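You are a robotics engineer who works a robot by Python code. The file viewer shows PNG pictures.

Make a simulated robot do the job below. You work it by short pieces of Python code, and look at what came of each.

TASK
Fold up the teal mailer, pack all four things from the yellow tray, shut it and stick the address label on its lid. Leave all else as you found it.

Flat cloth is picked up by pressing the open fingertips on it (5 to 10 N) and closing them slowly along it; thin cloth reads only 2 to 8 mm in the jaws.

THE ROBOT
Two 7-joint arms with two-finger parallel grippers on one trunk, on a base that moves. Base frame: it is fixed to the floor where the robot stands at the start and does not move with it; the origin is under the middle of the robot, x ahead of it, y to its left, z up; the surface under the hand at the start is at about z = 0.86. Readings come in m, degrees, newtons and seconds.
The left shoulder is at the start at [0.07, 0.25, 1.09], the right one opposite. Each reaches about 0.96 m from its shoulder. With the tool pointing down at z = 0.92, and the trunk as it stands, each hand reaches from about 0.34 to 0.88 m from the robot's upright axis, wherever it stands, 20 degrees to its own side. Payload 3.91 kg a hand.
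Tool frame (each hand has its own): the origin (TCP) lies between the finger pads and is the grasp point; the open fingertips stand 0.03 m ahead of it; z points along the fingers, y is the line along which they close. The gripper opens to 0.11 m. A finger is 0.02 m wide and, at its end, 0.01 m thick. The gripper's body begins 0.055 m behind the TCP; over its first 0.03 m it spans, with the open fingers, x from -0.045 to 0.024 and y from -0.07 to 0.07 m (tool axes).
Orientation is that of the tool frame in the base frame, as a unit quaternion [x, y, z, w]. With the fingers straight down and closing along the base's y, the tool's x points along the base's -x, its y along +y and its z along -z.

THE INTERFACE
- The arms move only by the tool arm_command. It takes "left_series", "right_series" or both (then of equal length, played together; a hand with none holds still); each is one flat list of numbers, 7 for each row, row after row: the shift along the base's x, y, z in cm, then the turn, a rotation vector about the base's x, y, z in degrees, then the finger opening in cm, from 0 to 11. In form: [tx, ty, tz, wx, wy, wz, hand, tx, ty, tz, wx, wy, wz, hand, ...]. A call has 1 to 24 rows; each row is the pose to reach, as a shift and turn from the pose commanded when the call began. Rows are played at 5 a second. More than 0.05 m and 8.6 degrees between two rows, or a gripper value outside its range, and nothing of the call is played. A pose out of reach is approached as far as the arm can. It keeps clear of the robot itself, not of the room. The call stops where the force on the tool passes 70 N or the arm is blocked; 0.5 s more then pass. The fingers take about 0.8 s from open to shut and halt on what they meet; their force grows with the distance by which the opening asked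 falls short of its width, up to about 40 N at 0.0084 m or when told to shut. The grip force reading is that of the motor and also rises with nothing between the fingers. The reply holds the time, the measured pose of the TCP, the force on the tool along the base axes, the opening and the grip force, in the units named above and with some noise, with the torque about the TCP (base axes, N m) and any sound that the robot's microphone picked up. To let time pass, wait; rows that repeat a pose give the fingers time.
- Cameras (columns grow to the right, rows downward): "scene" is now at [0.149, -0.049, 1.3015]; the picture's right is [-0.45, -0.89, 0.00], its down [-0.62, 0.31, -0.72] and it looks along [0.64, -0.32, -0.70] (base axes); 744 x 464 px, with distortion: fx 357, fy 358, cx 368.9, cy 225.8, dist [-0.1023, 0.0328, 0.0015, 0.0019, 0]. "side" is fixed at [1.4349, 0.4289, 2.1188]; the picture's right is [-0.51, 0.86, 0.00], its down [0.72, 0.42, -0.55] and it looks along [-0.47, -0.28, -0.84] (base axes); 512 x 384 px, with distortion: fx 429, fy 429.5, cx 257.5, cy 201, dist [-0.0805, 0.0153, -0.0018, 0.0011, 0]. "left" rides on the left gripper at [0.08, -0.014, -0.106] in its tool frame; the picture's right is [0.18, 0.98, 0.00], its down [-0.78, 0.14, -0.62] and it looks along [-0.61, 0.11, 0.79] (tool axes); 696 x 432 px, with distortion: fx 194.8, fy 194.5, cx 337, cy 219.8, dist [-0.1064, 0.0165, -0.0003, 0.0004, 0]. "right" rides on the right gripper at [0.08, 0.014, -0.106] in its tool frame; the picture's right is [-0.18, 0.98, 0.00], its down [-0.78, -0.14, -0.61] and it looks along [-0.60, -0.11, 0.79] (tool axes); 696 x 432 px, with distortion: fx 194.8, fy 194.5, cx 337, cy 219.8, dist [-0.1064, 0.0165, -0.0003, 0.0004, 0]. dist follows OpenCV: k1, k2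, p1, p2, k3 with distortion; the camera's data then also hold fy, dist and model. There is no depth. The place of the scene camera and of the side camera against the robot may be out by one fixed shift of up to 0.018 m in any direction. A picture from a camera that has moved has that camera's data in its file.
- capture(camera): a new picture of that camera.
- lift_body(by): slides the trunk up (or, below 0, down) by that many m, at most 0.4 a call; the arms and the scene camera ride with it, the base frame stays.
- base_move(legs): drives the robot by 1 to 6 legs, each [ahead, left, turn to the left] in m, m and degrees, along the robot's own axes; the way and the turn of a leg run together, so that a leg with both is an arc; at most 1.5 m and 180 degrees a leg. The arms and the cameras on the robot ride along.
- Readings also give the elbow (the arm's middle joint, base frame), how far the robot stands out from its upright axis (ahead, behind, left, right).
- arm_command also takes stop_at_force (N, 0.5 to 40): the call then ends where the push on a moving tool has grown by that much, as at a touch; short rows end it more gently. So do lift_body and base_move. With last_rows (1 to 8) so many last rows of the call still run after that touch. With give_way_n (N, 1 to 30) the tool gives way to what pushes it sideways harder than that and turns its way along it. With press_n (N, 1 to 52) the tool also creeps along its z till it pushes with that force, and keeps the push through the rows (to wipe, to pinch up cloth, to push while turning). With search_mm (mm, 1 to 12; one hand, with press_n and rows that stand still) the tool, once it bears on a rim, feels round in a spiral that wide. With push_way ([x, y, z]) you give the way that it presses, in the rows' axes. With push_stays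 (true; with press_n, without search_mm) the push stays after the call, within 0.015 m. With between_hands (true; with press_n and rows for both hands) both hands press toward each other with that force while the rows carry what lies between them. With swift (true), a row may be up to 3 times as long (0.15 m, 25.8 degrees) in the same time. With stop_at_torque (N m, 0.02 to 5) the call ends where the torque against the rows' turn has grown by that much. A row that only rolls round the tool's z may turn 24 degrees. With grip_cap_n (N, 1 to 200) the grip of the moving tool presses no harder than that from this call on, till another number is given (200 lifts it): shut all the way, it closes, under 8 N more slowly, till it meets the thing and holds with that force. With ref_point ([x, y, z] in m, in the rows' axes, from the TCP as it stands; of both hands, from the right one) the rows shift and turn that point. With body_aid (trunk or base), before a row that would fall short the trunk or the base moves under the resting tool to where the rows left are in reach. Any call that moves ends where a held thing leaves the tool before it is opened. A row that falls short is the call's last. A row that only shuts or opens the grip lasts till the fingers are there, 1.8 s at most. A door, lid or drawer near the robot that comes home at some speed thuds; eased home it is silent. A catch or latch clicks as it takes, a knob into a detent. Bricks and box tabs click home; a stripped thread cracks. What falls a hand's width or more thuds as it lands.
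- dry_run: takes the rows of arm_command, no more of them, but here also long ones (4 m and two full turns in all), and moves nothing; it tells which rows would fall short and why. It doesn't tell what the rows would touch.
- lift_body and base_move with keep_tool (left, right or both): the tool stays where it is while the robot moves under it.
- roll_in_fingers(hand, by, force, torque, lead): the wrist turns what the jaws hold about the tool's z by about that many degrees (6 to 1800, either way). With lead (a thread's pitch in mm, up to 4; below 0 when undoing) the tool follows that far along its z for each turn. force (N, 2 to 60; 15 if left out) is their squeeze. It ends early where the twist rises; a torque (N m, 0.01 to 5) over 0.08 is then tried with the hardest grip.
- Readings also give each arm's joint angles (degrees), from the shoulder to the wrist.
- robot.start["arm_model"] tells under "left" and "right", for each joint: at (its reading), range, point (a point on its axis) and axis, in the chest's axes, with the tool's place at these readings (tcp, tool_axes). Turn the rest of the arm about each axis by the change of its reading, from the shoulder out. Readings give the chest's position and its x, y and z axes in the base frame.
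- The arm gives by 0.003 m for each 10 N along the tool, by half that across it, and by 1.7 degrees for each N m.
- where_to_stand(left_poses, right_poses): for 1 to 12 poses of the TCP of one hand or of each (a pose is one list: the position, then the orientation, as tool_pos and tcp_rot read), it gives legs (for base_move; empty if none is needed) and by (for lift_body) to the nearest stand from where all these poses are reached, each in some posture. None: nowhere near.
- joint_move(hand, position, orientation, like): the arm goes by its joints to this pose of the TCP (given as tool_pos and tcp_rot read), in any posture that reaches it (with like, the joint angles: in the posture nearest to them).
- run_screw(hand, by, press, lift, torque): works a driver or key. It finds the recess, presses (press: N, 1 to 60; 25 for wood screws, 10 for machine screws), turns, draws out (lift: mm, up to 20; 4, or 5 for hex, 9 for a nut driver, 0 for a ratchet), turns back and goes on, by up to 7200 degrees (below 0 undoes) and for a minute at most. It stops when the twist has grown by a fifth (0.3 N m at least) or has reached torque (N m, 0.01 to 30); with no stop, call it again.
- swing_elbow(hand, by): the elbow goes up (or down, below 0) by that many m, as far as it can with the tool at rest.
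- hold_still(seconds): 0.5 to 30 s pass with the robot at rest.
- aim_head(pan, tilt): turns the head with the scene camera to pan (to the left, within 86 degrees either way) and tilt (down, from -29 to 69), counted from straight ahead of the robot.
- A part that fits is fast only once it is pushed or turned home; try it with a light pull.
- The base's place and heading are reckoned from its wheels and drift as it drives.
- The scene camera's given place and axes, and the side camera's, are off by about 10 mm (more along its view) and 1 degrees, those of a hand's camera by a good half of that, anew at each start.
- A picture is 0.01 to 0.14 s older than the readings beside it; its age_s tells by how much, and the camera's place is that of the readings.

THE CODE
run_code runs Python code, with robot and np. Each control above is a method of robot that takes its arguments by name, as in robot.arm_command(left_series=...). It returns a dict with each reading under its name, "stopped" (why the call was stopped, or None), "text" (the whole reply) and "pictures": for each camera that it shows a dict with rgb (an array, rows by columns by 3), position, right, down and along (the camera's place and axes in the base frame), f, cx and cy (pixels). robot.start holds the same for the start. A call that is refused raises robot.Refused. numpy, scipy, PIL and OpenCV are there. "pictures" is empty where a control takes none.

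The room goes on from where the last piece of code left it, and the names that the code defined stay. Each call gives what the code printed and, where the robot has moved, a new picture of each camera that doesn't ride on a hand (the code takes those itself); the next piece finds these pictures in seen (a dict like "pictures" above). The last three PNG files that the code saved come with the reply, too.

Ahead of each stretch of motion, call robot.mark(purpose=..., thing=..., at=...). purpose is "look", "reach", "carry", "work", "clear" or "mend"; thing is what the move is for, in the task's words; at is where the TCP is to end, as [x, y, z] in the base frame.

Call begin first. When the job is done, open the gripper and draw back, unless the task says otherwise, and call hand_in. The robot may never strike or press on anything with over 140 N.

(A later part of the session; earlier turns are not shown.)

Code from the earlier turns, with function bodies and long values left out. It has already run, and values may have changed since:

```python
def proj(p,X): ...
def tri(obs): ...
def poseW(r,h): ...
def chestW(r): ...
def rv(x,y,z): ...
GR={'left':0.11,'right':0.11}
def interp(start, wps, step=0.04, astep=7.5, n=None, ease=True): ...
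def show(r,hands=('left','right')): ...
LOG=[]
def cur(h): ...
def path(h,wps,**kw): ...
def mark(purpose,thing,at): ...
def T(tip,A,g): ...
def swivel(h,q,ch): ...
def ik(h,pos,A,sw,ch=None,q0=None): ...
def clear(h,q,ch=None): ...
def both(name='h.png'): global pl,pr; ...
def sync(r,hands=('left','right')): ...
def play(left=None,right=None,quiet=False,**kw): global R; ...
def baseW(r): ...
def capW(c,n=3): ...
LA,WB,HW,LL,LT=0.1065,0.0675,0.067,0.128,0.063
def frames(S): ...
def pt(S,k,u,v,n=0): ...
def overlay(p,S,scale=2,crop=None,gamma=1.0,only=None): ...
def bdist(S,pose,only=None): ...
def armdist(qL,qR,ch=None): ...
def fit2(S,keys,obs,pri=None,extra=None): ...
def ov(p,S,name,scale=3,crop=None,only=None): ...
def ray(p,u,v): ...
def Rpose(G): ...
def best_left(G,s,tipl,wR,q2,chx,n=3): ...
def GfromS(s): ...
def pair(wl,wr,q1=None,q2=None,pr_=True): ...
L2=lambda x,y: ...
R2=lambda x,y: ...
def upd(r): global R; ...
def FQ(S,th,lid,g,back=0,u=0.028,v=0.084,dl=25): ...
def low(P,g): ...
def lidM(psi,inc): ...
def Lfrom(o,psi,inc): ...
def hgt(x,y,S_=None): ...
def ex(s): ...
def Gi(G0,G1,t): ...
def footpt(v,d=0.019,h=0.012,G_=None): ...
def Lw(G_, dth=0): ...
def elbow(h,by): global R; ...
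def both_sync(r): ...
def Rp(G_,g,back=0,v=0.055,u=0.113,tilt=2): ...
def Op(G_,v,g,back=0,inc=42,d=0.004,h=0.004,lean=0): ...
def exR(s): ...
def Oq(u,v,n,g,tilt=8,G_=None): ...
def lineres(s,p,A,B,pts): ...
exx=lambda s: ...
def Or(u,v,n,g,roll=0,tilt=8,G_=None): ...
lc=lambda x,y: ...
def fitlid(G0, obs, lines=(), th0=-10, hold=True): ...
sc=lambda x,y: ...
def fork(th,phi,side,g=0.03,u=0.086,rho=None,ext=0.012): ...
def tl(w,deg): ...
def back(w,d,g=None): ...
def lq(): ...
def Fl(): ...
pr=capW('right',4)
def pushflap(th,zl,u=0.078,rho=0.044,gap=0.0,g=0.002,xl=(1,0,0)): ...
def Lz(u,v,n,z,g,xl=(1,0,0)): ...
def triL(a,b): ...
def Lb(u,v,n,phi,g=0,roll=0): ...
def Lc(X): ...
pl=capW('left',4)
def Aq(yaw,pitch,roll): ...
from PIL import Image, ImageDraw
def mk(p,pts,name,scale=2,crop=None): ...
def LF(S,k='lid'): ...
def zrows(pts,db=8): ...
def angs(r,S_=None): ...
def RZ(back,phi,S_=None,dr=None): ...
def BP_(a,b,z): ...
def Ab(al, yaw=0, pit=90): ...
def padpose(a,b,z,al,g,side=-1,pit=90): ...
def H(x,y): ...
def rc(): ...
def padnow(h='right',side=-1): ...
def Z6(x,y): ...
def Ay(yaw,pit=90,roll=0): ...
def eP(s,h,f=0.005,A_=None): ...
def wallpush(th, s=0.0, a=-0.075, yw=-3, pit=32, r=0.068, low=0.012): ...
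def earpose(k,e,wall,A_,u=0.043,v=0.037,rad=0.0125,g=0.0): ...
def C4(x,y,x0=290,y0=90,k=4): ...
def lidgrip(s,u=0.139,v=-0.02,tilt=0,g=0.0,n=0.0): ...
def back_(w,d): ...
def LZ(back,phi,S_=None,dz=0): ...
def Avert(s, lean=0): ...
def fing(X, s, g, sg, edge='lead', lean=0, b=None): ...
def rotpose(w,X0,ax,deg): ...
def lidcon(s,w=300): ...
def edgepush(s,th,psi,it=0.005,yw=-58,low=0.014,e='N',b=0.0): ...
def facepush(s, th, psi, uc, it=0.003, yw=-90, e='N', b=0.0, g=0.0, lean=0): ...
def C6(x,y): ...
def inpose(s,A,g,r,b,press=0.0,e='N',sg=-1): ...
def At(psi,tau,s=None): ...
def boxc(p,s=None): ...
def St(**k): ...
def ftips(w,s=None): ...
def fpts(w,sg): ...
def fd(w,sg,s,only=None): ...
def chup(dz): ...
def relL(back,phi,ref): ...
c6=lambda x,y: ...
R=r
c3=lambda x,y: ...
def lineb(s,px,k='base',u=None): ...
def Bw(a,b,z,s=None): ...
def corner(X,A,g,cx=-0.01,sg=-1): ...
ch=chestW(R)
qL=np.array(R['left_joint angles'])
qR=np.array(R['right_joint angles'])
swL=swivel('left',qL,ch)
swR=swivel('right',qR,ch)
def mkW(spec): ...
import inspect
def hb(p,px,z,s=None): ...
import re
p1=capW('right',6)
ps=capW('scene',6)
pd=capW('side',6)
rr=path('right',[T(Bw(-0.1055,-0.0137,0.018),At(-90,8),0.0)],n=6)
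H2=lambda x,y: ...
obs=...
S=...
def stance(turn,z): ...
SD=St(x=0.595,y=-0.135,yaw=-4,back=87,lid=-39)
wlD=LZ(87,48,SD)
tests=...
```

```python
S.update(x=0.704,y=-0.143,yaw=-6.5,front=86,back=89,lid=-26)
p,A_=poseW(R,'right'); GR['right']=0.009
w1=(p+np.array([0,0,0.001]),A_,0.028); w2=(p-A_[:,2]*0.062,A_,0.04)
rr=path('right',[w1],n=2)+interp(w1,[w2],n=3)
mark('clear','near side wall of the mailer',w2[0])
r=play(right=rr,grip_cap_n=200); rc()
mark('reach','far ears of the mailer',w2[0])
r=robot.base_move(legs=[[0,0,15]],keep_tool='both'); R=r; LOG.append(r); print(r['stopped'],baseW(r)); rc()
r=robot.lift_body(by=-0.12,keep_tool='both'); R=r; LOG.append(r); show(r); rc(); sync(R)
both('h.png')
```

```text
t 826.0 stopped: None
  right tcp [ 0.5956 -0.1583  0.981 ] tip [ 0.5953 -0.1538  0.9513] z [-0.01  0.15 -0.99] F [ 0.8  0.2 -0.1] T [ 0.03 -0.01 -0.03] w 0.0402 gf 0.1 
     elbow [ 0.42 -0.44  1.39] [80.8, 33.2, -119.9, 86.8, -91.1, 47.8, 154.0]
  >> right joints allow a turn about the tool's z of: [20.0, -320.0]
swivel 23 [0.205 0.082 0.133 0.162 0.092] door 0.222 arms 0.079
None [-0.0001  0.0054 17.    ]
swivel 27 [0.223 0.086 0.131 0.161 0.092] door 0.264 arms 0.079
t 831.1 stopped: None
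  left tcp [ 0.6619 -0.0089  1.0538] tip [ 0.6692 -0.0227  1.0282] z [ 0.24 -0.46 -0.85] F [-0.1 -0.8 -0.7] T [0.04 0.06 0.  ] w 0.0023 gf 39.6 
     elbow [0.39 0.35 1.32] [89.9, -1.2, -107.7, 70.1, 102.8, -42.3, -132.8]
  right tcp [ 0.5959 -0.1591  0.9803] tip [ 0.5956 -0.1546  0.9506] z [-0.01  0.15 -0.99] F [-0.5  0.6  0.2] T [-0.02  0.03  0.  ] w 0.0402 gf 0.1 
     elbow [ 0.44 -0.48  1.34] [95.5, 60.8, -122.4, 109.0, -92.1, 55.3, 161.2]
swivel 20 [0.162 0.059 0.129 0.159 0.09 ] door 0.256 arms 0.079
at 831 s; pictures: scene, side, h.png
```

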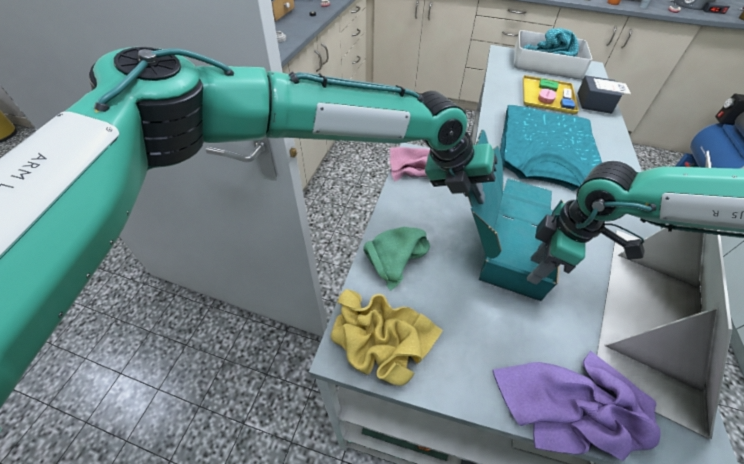

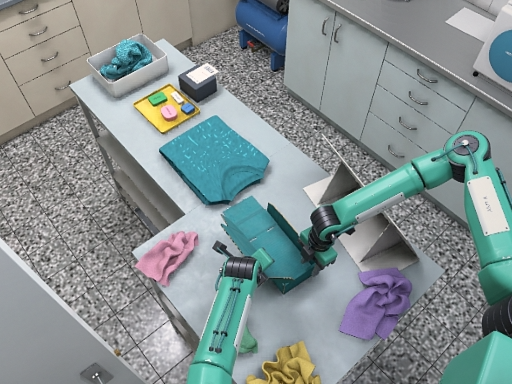

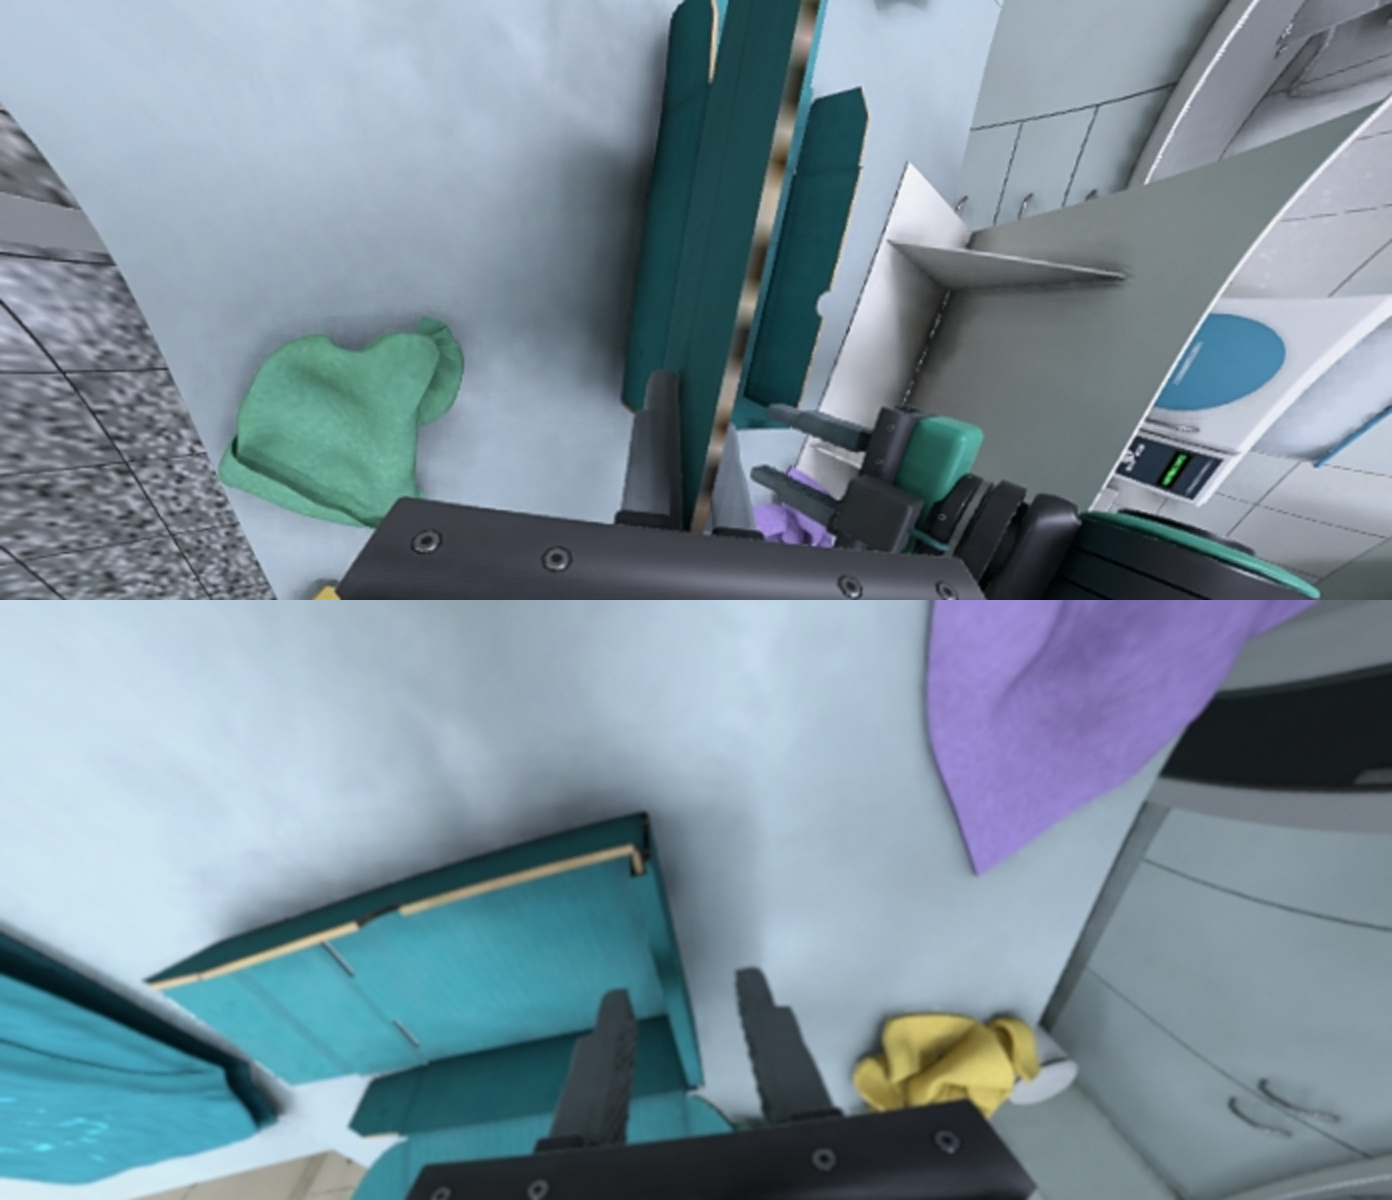

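```python
def relL2(s0,s1,dz=0):
    a=LZ(s0['back'],s0['back']+s0['lid'],s0); b=LZ(s1['back'],s1['back']+s1['lid'],s1); c=cur('left'); Q=b[1]@a[1].T
    return (b[0]+Q@(c[0]-a[0])+np.array([0,0,dz]),Q@c[1],0.0)
SD=St(x=0.595,y=-0.133,yaw=-4,back=88,lid=-40)
wl=relL2(S,SD); print(wl[0],LZ(88,48,SD)[0])
wr=T(Bw(0.166,-0.024,0.08,SD),At(-18,0,SD),0.11)
n=14; rl=path('left',[wl],n=n); rr=path('right',[wr],n=n)
def refresh():
    global ch,qL,qR,swL,swR
    ch=chestW(R); qL=np.array(R['left_joint angles']); qR=np.array(R['right_joint angles']); swL=swivel('left',qL,ch); swR=swivel('right',qR,ch)
refresh(); print([pair(a,b,pr_=False) for a,b in zip(rl,rr)][::3]); pair(wl,wr)
def lerpS(s0,s1,f): return {k:s0[k]+(s1[k]-s0[k])*f for k in s0}
print([bdist(lerpS(S,SD,(i+0.5)/n),rr[i])[0] for i in range(0,n,2)])
mark('reach','far ears of the mailer',wr[0])
r=play(left=rl,right=rr); rc(); both('h.png'); ov(pr,SD,'a.png',2,(0,0,696,330))
```

```text
[0.5493 0.0308 1.034 ] [0.5474 0.0358 1.0336]
[(0.069, np.float64(0.059), np.float64(0.255)), (0.083, np.float64(0.064), np.float64(0.254)), (0.111, np.float64(0.069), np.float64(0.256)), (0.15, np.float64(0.074), np.float64(0.262)), (0.19, np.float64(0.079), np.float64(0.27))]
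[  88.   15. -112.   97.   92.  -24. -117.] 0.0 [  88.   45. -114.   73.  -84.   66.   66.] 0.0 arm 0.225 g 0.196 door 0.272 board 0.08
[0.022, 0.019, 0.028, 0.02, 0.015, 0.015, 0.02]
t 834.9 stopped: None
  left tcp [0.5497 0.0311 1.0347] tip [0.557  0.0114 1.0133] z [ 0.24 -0.66 -0.71] F [ 1.1 -0.8 -1.2] T [0.12 0.06 0.  ] w 0.0023 gf 40.6 
     elbow [0.34 0.46 1.31] [88.9, 15.3, -112.1, 97.4, 91.5, -23.5, -115.9]
  right tcp [ 0.758  -0.167   0.9713] tip [ 0.7578 -0.1671  0.9413] z [-0.01 -0.   -1.  ] F [-0.2 -0.5  0.1] T [ 0.02 -0.02 -0.01] w 0.11 gf 0.1 
     elbow [ 0.5  -0.39  1.32] [90.8, 44.9, -117.7, 74.4, -81.6, 64.1, 66.7]
  >> left joints allow a turn about the tool's z of: [50.0, -340.0]
  >> right joints allow a turn about the tool's z of: [110.0, -230.0]
swivel 23 [0.126 0.088 0.18  0.154 0.194] door 0.272 arms 0.224
at 835 s; pictures: scene, side, h.png, a.png
```

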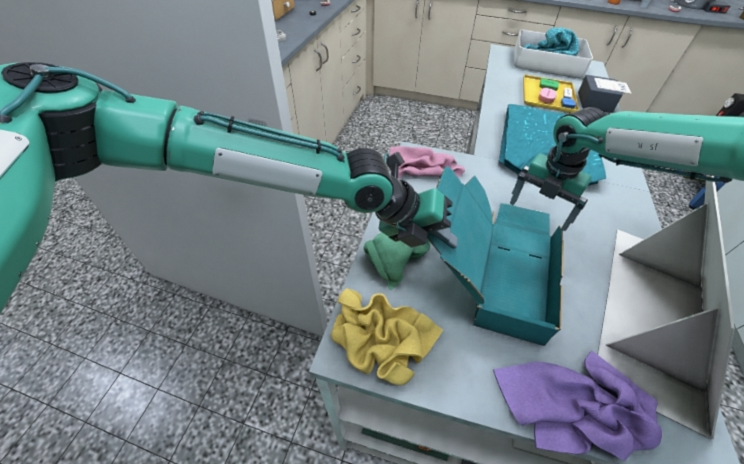

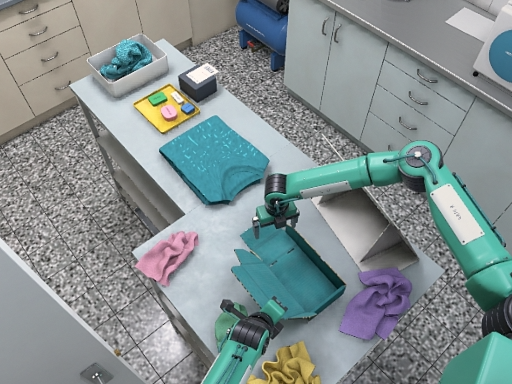

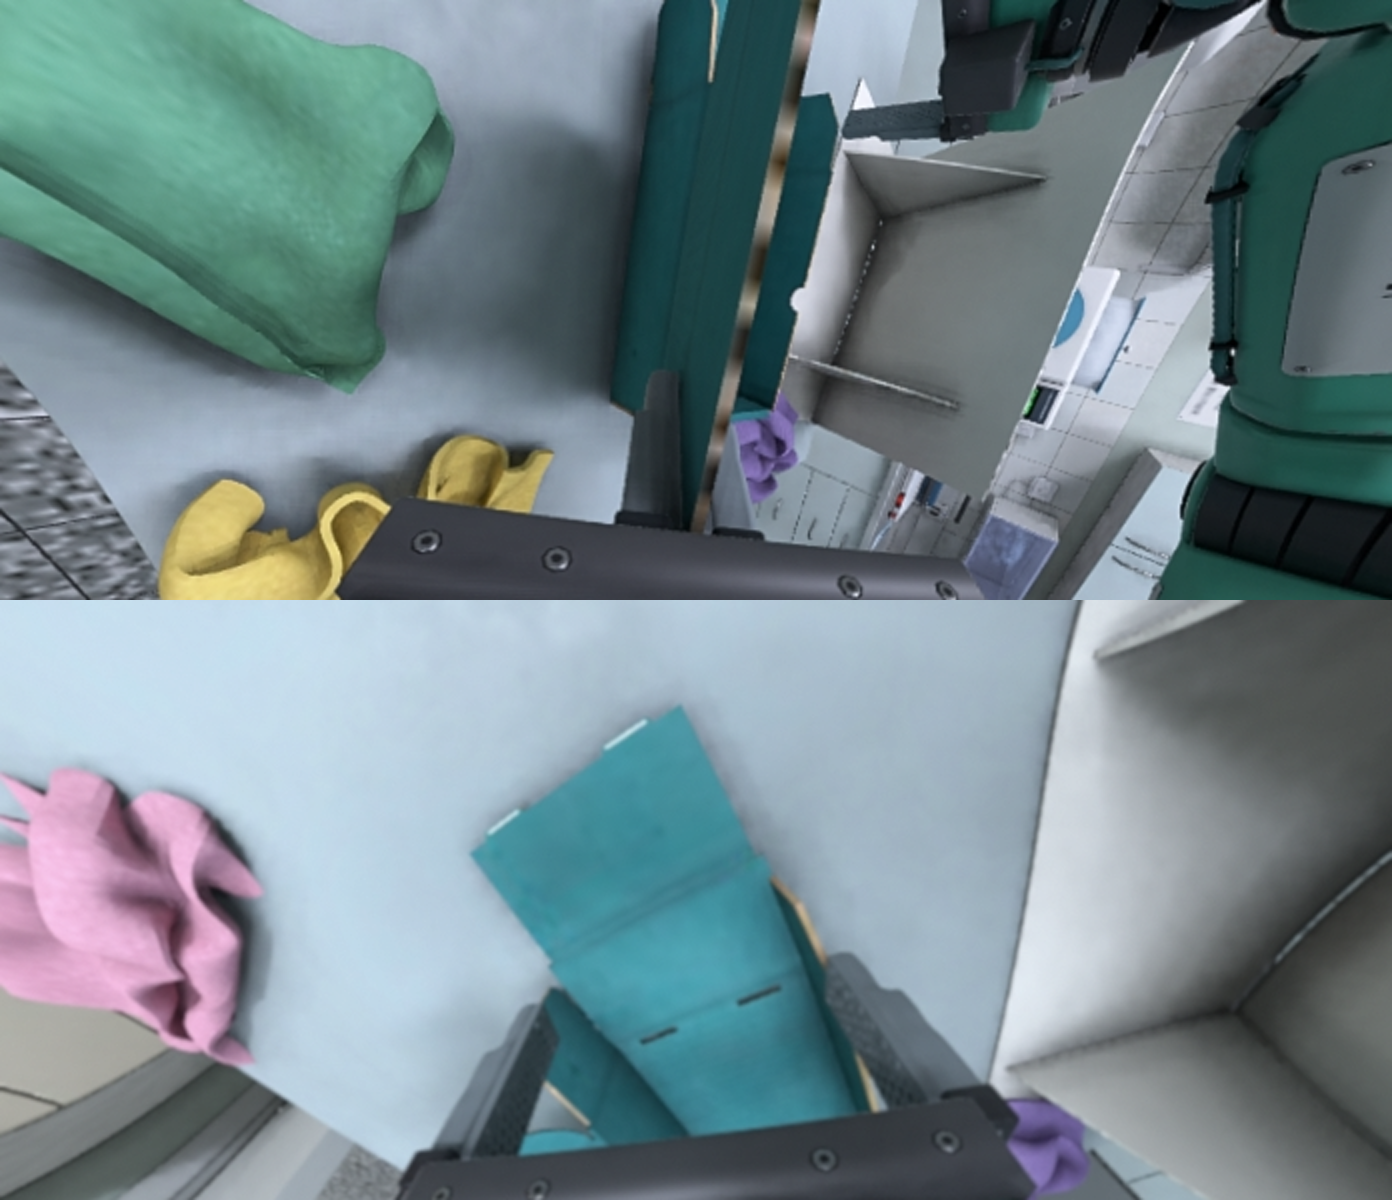

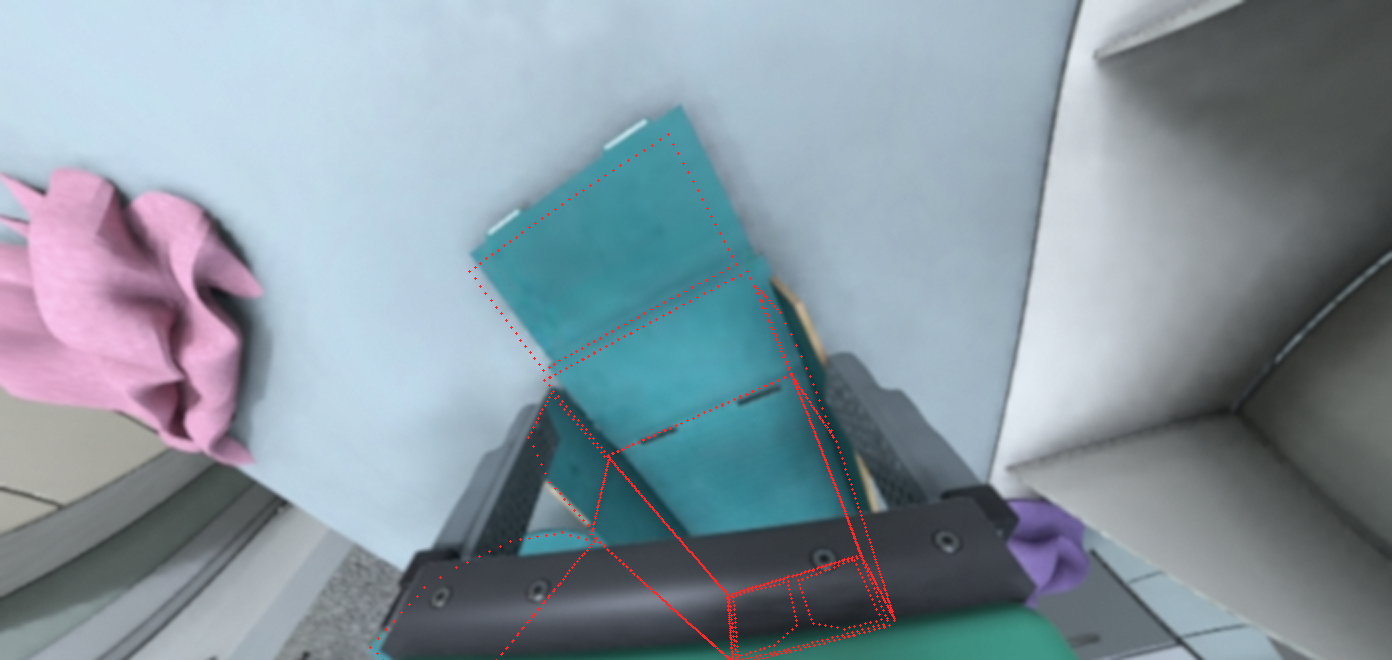

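```python
ps=capW('scene',3)
Image.fromarray(np.hstack([overlay(ps,SD,scale=6,crop=(430,160,590,350)),overlay(ps,None,scale=6,crop=(430,160,590,350))])).save('b.png')
obs=[(pr,'innF',(0.066,-0.06,0.001),H(681,106),1),(pr,'innF',(0.066,0.06,0.001),H(472,254),1),(pr,'sideF',(0.069,-0.067,0.001),H(765,257),1),(pr,'sideF',(0.069,0.067,0.001),H(552,368),1),
(pr,'base',(LA-0.005,-0.035,0.001),H(759,396),0.7),(pr,'base',(LA-0.005,0.035,0.001),H(659,436.5),0.7),(pr,'eFF',(0.063,0.047,0),H(775,278),0.7),(pr,'eFF',(0.04,0.06,0),H(801,302),0.4),(pr,'eBF',(0.063,0.003,0),H(553,387),0.5),(pr,'back',(0.067,0.1045,0),H(588,523),0.7)]
s=fit2(SD,['x','y','z','yaw','pitch','roll','front','back','lid','sideF','innF'],obs,pri={'z':0.002,'roll':2,'pitch':2,'innF':5},extra=lidcon)
ov(pr,s,'a.png',3,(200,30,500,290))
```

```text
{'x': 0.5998, 'y': -0.1452, 'z': 0.8612, 'yaw': -3.4616, 'pitch': 2.3976, 'roll': 2.5812, 'front': 93.3344, 'back': 78.6394, 'lid': -33.7009, 'sideF': 7.3518, 'innF': -4.7531}
res [ 0.3  1.1 -0.3  0.8 -1.7 -3.  -0.7  1.7 -0.9 -4.2  0.5 -2.2  2.4  1.5
  1.1  7.1  1.6 -2.5 -0.1 -0.2  0.2  1.3  1.2 -1.   2.6  0.1  0.9 -0.2
  1.6  1.3]
at 835 s; pictures: b.png, a.png
```

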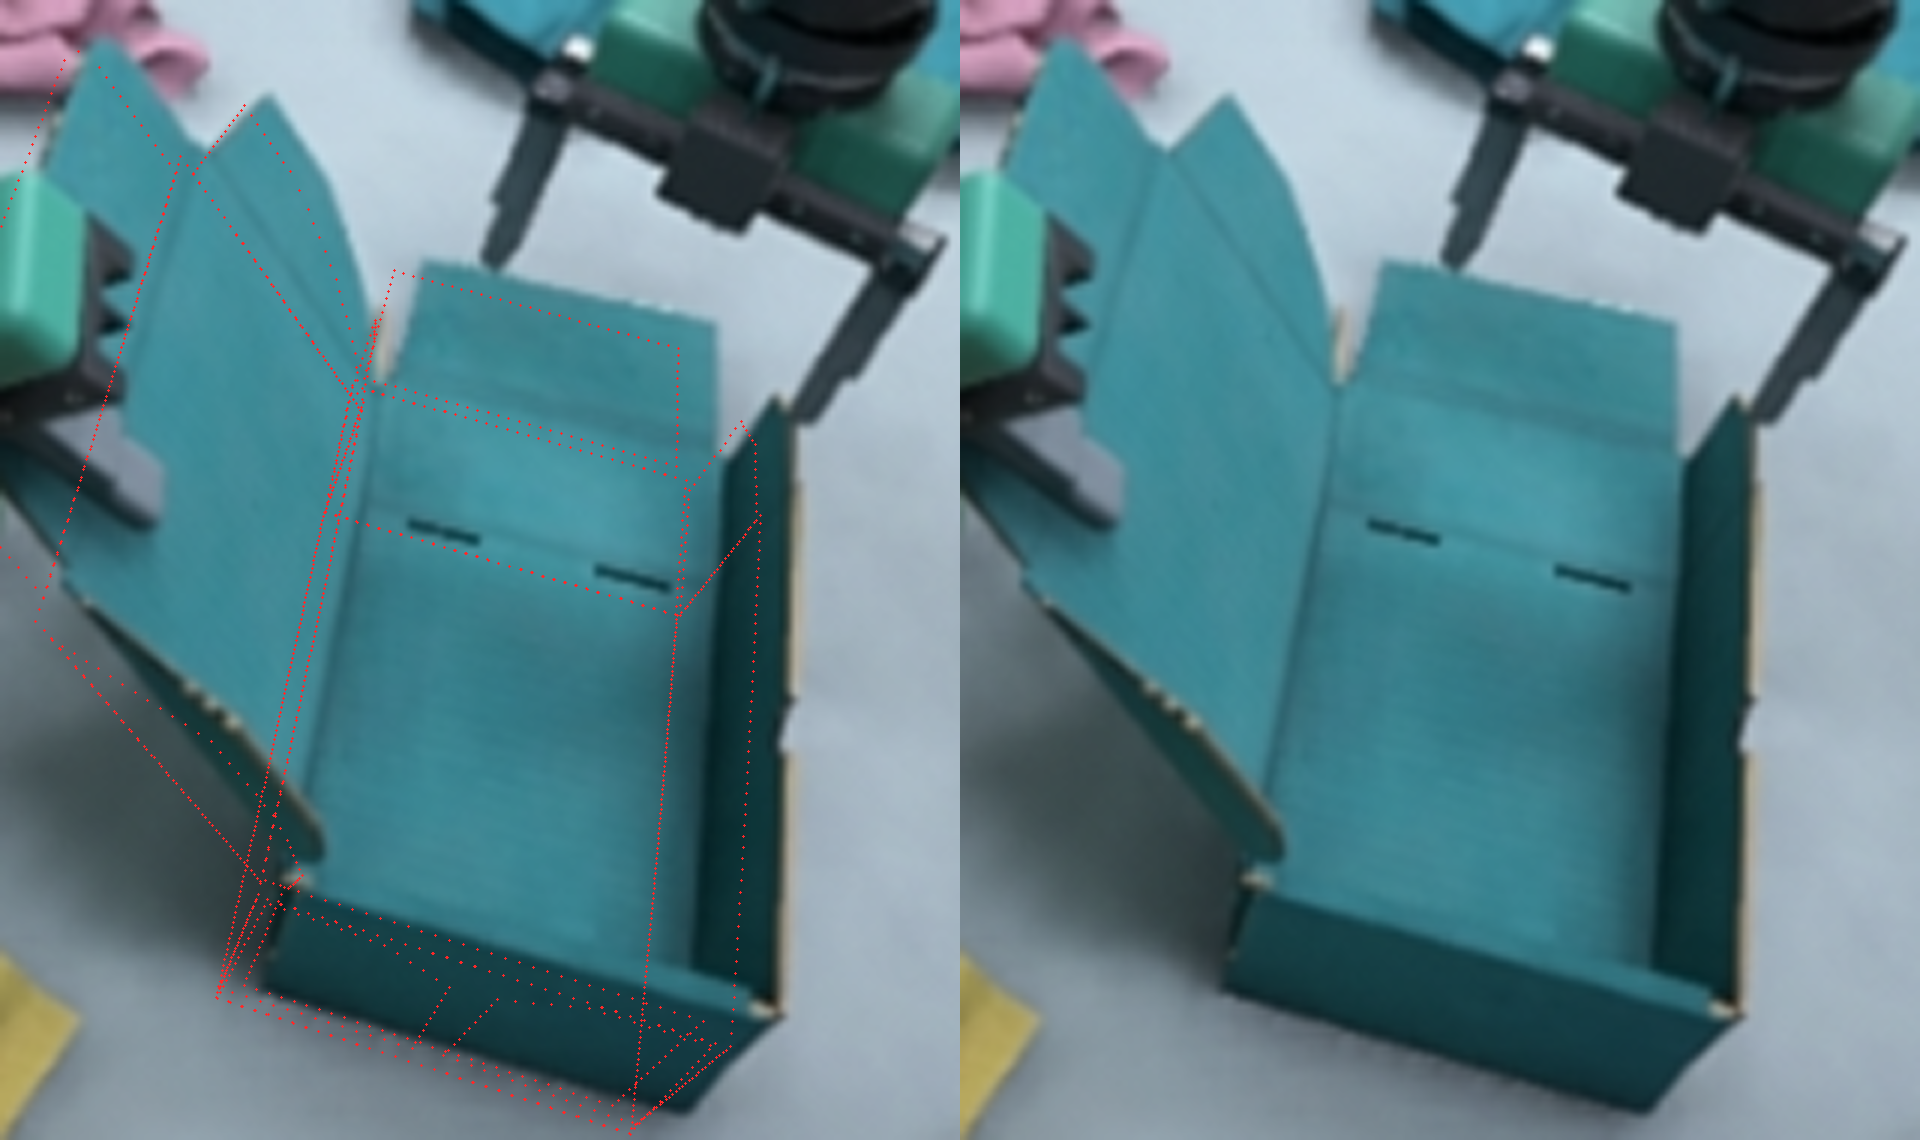

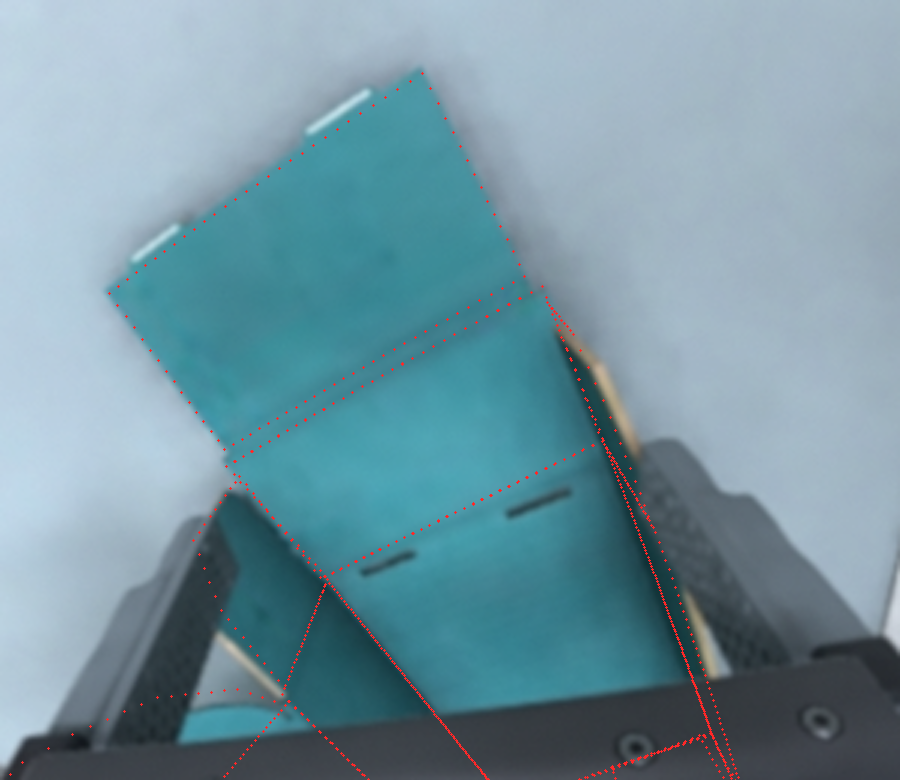

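```python
c6=lambda x,y:C4(x,y,430,160,6)
p,A_=poseW(R,'right')
for sg,px in ((-1,(490,262)),(1,(803,417))): print(proj(ps,p+A_@np.array([0,sg*0.06,0.03])),c6(*px))
obs2=obs+[(ps,'innF',(0.066,-0.06,0.001),c6(717,323),0.7),(ps,'innF',(0.066,0.06,0.001),c6(424,260),0.7),(ps,'base',(LA-0.006,-0.035,0.001),c6(632,578),0.7),(ps,'base',(LA-0.006,0.035,0.001),c6(444,531),0.7),
(ps,'sideN',(0,-0.067,-0.001),c6(688,1112),0.7),(ps,'sideN',(0,0.067,-0.001),c6(263,990),0.7),(ps,'front',(0.067,-0.1045,0),c6(780,1013),0.7),(ps,'front',(0.067,0,0),c6(792,726),0.5),(ps,'eFF',(0.063,0.047,0),c6(779,398),0.7),(ps,'back',(0.067,-0.1045,0),c6(288,876),0.5)]
s=fit2(SD,['x','y','z','yaw','pitch','roll','front','back','lid','sideF','innF'],obs2,pri={'z':0.01,'roll':10,'pitch':3,'innF':3,'sideF':3},extra=lidcon)
print([pt(s,'base',a_,b_)[2].round(4) for a_ in(-LA,LA) for b_ in (-WB,WB)])
ov(pr,s,'a.png',3,(200,30,500,290)); ov(ps,s,'b.png',5,(430,160,590,350))
```

```text
[[512.1099 202.2833]] (511.25, 203.25)
[[562.9278 228.0824]] (563.4166666666666, 229.08333333333331)
{'x': 0.6003, 'y': -0.1463, 'z': 0.8661, 'yaw': -3.1346, 'pitch': 2.623, 'roll': -0.1251, 'front': 90.5038, 'back': 81.2016, 'lid': -33.855, 'sideF': 4.9971, 'innF': -1.3009}
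res [-0.9 -0.5 -0.8  0.7 -1.4 -3.2 -0.7  0.8 -0.2 -3.   0.6 -1.5  3.8  2.1
  2.2  7.9  1.5 -2.4 -0.1  0.2 -1.3  1.2 -0.5 -0.1 -1.1  1.9 -0.7  1.4
  0.1  0.6  0.9 -0.3 -0.3 -0.4 -1.   0.2 -2.6  1.7  0.2 -1.   0.5 -0.
  0.9 -0.4  1.7  2.7 -0.1  1.3 -0.5  1.9  1.6]
[np.float64(0.8711), np.float64(0.8708), np.float64(0.8613), np.float64(0.861)]
at 835 s; pictures: a.png, b.png
```

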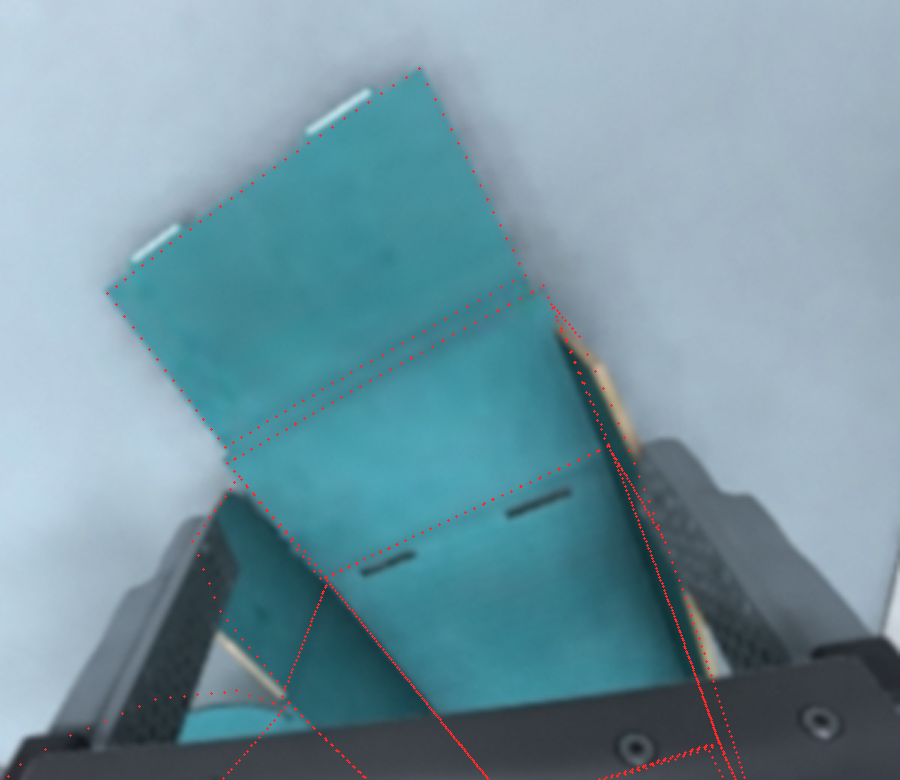

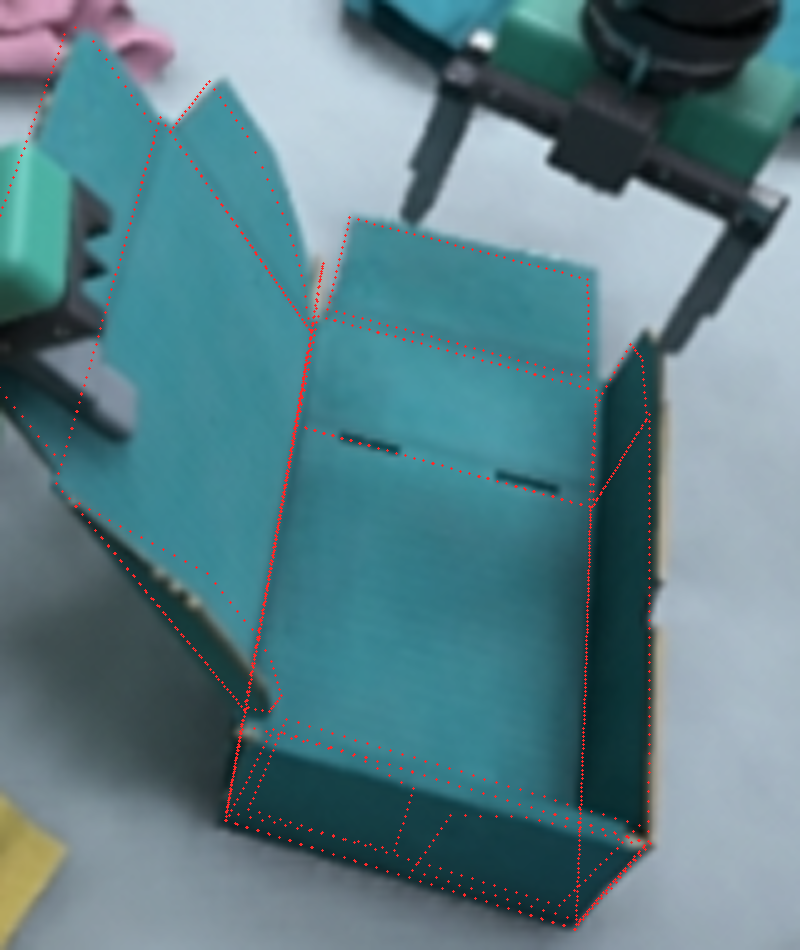

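```python
obs3=[o for o in obs2 if not (o[1]=='eBF')]+[(ps,'lid',(0.128,0.1,0.001),c6(207,152),0.7),(ps,'lid',(0.128,-0.1,0.001),c6(65,580),0.7),(ps,'sideN',(0.069,0.063,0),c6(310,897),0.5),(ps,'sideN',(0.069,-0.063,0),c6(752,1010),0.5)]
s=fit2(SD,['x','y','z','yaw','pitch','roll','front','back','lid','sideF','innF'],obs3,pri={'z':0.01,'roll':10,'pitch':3,'innF':3,'sideF':3})
print([pt(s,'base',a_,b_)[2].round(4) for a_ in(-LA,LA) for b_ in (-WB,WB)],np.round(lidcon(s,1000),1))
ov(pr,s,'a.png',3,(200,30,500,290)); ov(ps,s,'b.png',5,(430,160,590,350))
```

```text
{'x': 0.6003, 'y': -0.1458, 'z': 0.8657, 'yaw': -3.3105, 'pitch': 3.0547, 'roll': -1.1522, 'front': 89.3039, 'back': 83.1538, 'lid': -34.9319, 'sideF': 6.2132, 'innF': -1.2738}
res [-0.7 -0.3 -0.6  0.7 -1.2 -2.6 -0.5  0.2 -0.3 -3.   0.5 -2.   3.8  2.
  2.2  7.8  0.3 -1.2 -1.1  0.9 -0.5 -0.  -1.3  2.  -0.9  1.7 -0.   0.3
  0.5 -0.4 -0.3 -0.9 -1.1  0.  -2.6  1.8  0.2 -1.1 -1.3 -1.1  0.6 -0.5
  1.9 -1.7  0.8 -0.6  0.5 -0.1  1.  -0.4  2.1]
[np.float64(0.8727), np.float64(0.87), np.float64(0.8614), np.float64(0.8587)] [10.6 -0.4  3.1 -0.6  2.3  1.4]
at 835 s; pictures: a.png, b.png
```

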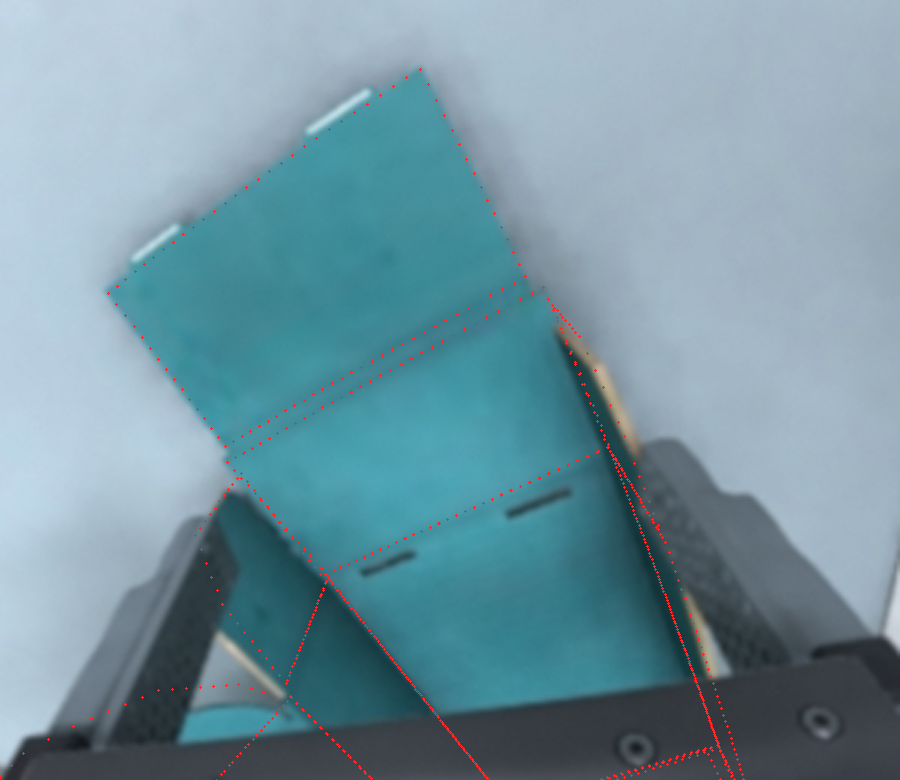

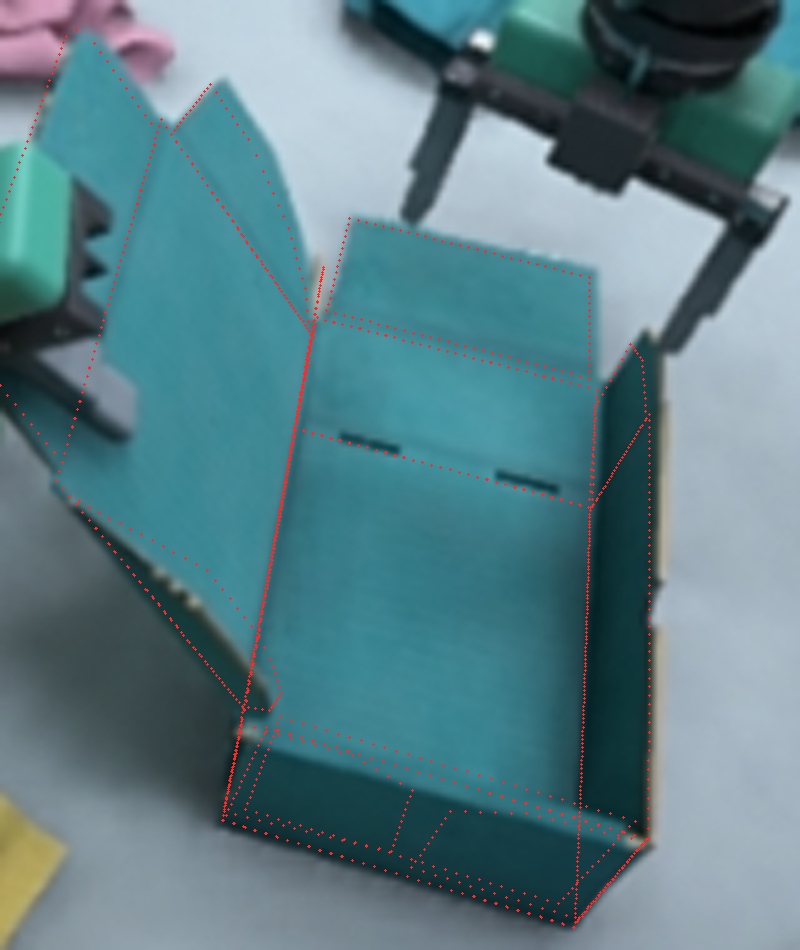

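```python
obs4=[o for o in obs3 if o[1]!='eFF']+[(ps,'front',(0.067,0.1045,0),c6(797,484),0.5),(pr,'front',(0.067,0.1045,0),H(860,1060-600),0.3)]
s=fit2(SD,['x','y','z','yaw','pitch','roll','front','back','lid','sideF','innF'],obs4,pri={'z':0.01,'roll':10,'pitch':3,'innF':3,'sideF':3})
print([pt(s,'base',a_,b_)[2].round(4) for a_ in(-LA,LA) for b_ in (-WB,WB)],np.round(lidcon(s,1000),1))
def onpanel(p,px,s,k):
    o,U,V,N=frames(s)[k]; d=ray(p,*px); c=np.array(p['position']); X=c+d*((o-c)@N)/(d@N); return np.round([(X-o)@U,(X-o)@V],4)
print('front ear',[onpanel(ps,c6(*q),s,'eFF') for q in [(779,398),(793,425),(725,460)]])
print('back ear',[onpanel(pr,H(*q),s,'eBF') for q in [(553,387),(548,485),(588,523),(575,403),(605,440)]])
print('back ear L',[onpanel(pl,H(*q),s,'eBF') for q in [(662,5),(655,100)]])
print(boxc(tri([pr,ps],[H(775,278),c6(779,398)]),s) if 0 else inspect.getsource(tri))
ov(pr,s,'a.png',3,(200,30,500,290)); ov(ps,s,'b.png',5,(430,160,590,350))
```

```text
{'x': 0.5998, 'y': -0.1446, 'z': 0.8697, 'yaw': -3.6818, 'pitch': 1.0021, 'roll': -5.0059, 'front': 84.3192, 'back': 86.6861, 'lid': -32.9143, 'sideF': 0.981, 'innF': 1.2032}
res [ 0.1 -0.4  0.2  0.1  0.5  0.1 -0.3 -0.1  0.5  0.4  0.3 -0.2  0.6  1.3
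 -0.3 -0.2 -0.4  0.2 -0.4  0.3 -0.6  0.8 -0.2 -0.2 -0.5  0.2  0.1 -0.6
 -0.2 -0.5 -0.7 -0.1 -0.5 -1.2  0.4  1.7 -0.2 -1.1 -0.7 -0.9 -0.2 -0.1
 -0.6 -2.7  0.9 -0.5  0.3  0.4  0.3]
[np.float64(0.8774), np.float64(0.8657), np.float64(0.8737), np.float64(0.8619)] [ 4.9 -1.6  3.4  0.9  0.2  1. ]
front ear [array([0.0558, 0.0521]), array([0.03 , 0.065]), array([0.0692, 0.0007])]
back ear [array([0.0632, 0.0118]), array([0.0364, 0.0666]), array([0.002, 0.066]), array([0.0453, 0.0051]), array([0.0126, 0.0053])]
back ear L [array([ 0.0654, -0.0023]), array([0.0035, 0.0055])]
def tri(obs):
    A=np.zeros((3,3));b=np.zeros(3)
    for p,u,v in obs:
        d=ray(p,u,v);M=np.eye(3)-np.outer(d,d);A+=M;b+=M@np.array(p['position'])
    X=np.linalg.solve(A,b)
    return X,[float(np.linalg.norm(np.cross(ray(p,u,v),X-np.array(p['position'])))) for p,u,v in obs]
at 835 s; pictures: a.png, b.png
```

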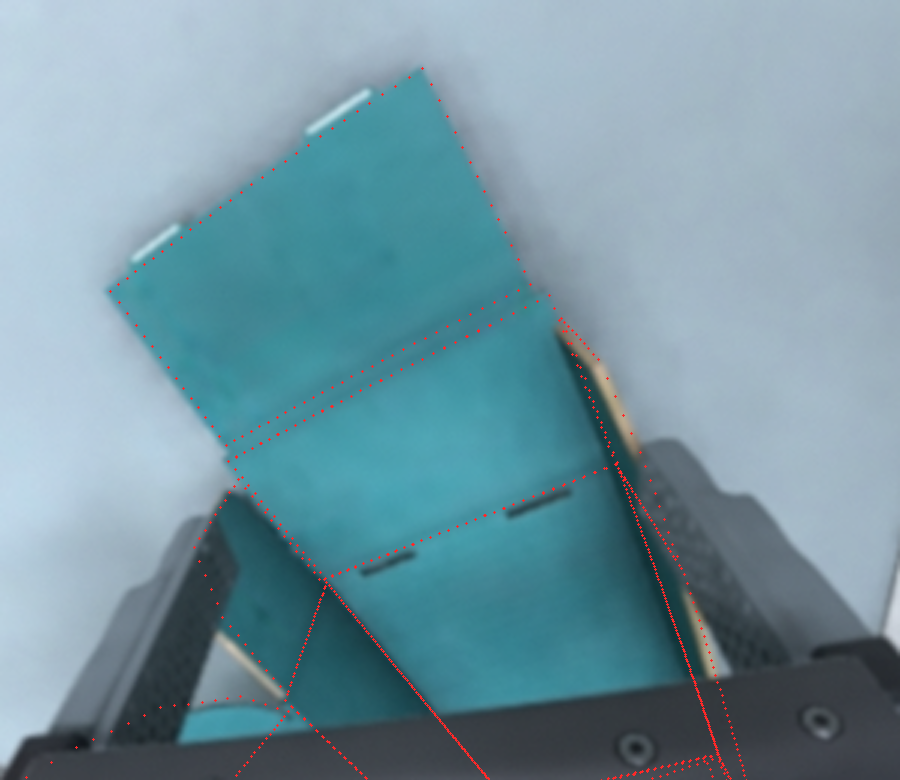

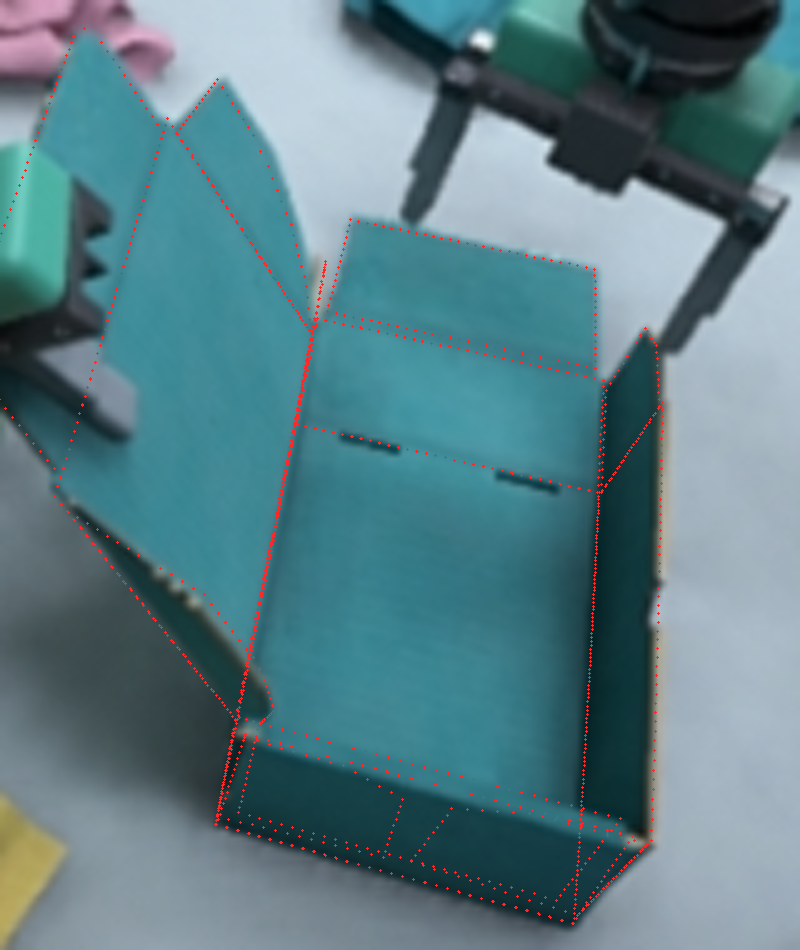

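```python
S=dict(s); S['dustN']=62
# renew the lid-grip relation
o,M=LF(S); p,A_=poseW(R,'left'); relpL=M.T@(p-o); relAL=M.T@A_
SF0=St(z=0.8612,roll=0,pitch=0)
def E(a,b,z,psi,g,tau=0): return T(Bw(a,b,z,SF0),At(psi,tau,SF0),g)
W1=[E(0.168,-0.031,0.078,-19,0.11),E(0.168,-0.031,0.042,-20,0.11)]
W2=[E(0.167,-0.005,0.042,-24,0.11),E(0.161,0.027,0.042,-26,0.11),E(0.1535,0.0245,0.042,-12,0.11),E(0.151,0.014,0.042,-3,0.108)]
W3=[E(0.151,0.0035,0.042,0,0.09),E(0.138,0.0035,0.042,0,0.066),E(0.116,0.0035,0.042,0,0.054),E(0.094,0.0035,0.042,0,0.05),E(0.078,0.0035,0.042,0,0.07)]
refresh()
for w in W1+W2+W3:
    print(ftips(w,SF0),bdist(S,w,['lid','dustF','tuck'])[0],fd(w,-1,S,['eBF','back']),fd(w,1,S,['eFF','front']),pair(cur('left'),w,pr_=False))
```

```text
[array([0.1859, 0.021 , 0.078 ]), array([ 0.1501, -0.083 ,  0.078 ])] 0.072 0.0524 0.0129 (0.21, np.float64(0.078), np.float64(0.271))
[array([0.1868, 0.0207, 0.042 ]), array([ 0.1492, -0.0827,  0.042 ])] 0.062 0.0414 0.0113 (0.201, np.float64(0.057), np.float64(0.271))
[array([0.1894, 0.0452, 0.042 ]), array([ 0.1446, -0.0552,  0.042 ])] 0.041 0.0219 0.0008 (0.19, np.float64(0.068), np.float64(0.271))
[array([0.1851, 0.0764, 0.042 ]), array([ 0.1369, -0.0224,  0.042 ])] 0.017 0.0106 0.0303 (0.173, np.float64(0.081), np.float64(0.271))
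[array([0.1649, 0.0783, 0.042 ]), array([ 0.1421, -0.0293,  0.042 ])] 0.014 0.0039 0.025 (0.159, np.float64(0.079), np.float64(0.271))
[array([0.1538, 0.0679, 0.042 ]), array([ 0.1482, -0.0399,  0.042 ])] 0.015 0.0003 0.016 (0.158, np.float64(0.074), np.float64(0.271))
[array([0.151 , 0.0485, 0.042 ]), array([ 0.151 , -0.0415,  0.042 ])] 0.03 0.0146 0.0146 (0.164, np.float64(0.07), np.float64(0.271))
[array([0.138 , 0.0365, 0.042 ]), array([ 0.138 , -0.0295,  0.042 ])] 0.033 0.0265 0.0263 (0.152, np.float64(0.068), np.float64(0.271))
[array([0.116 , 0.0305, 0.042 ]), array([ 0.116 , -0.0235,  0.042 ])] 0.031 0.0324 0.0319 (0.133, np.float64(0.066), np.float64(0.271))
[array([0.094 , 0.0285, 0.042 ]), array([ 0.094 , -0.0215,  0.042 ])] 0.033 0.0343 0.0338 (0.115, np.float64(0.064), np.float64(0.271))
[array([0.078 , 0.0385, 0.042 ]), array([ 0.078 , -0.0315,  0.042 ])] 0.023 0.0244 0.0239 (0.103, np.float64(0.062), np.float64(0.271))
at 835 s; pictures: none, as the robot has not moved
```

```python
rr=path('right',W1,n=5)+interp(W1[-1],W2[:2],n=5)+interp(W2[1],W2[2:],n=5)
mark('work','far ears of the mailer',rr[-1][0])
r=play(right=rr); show(R,('left',)); both('h.png')
```

```text
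t 838.3 stopped: None
  right tcp [ 0.7539 -0.1408  0.9332] tip [ 0.7543 -0.1408  0.9032] z [ 0.01  0.   -1.  ] F [10.3  0.4 -3.7] T [-0.23 -0.3  -0.58] w 0.11 gf 0.0 
     elbow [ 0.51 -0.37  1.3 ] [86.6, 41.3, -117.4, 72.3, -83.6, 60.3, 54.8]
  >> right joints allow a turn about the tool's z of: [120.0, -220.0]
t 838.3 stopped: None
  left tcp [0.5436 0.0288 1.0347] tip [0.5498 0.0084 1.0136] z [ 0.21 -0.68 -0.7 ] F [-10.3   0.    3.3] T [-0.38  0.57 -1.26] w 0.0028 gf 40.0 
     elbow [0.34 0.47 1.3 ] [87.0, 16.1, -110.2, 97.1, 96.7, -25.0, -123.2]
  >> right joints allow a turn about the tool's z of: [120.0, -220.0]
at 838 s; pictures: scene, side, h.png
```

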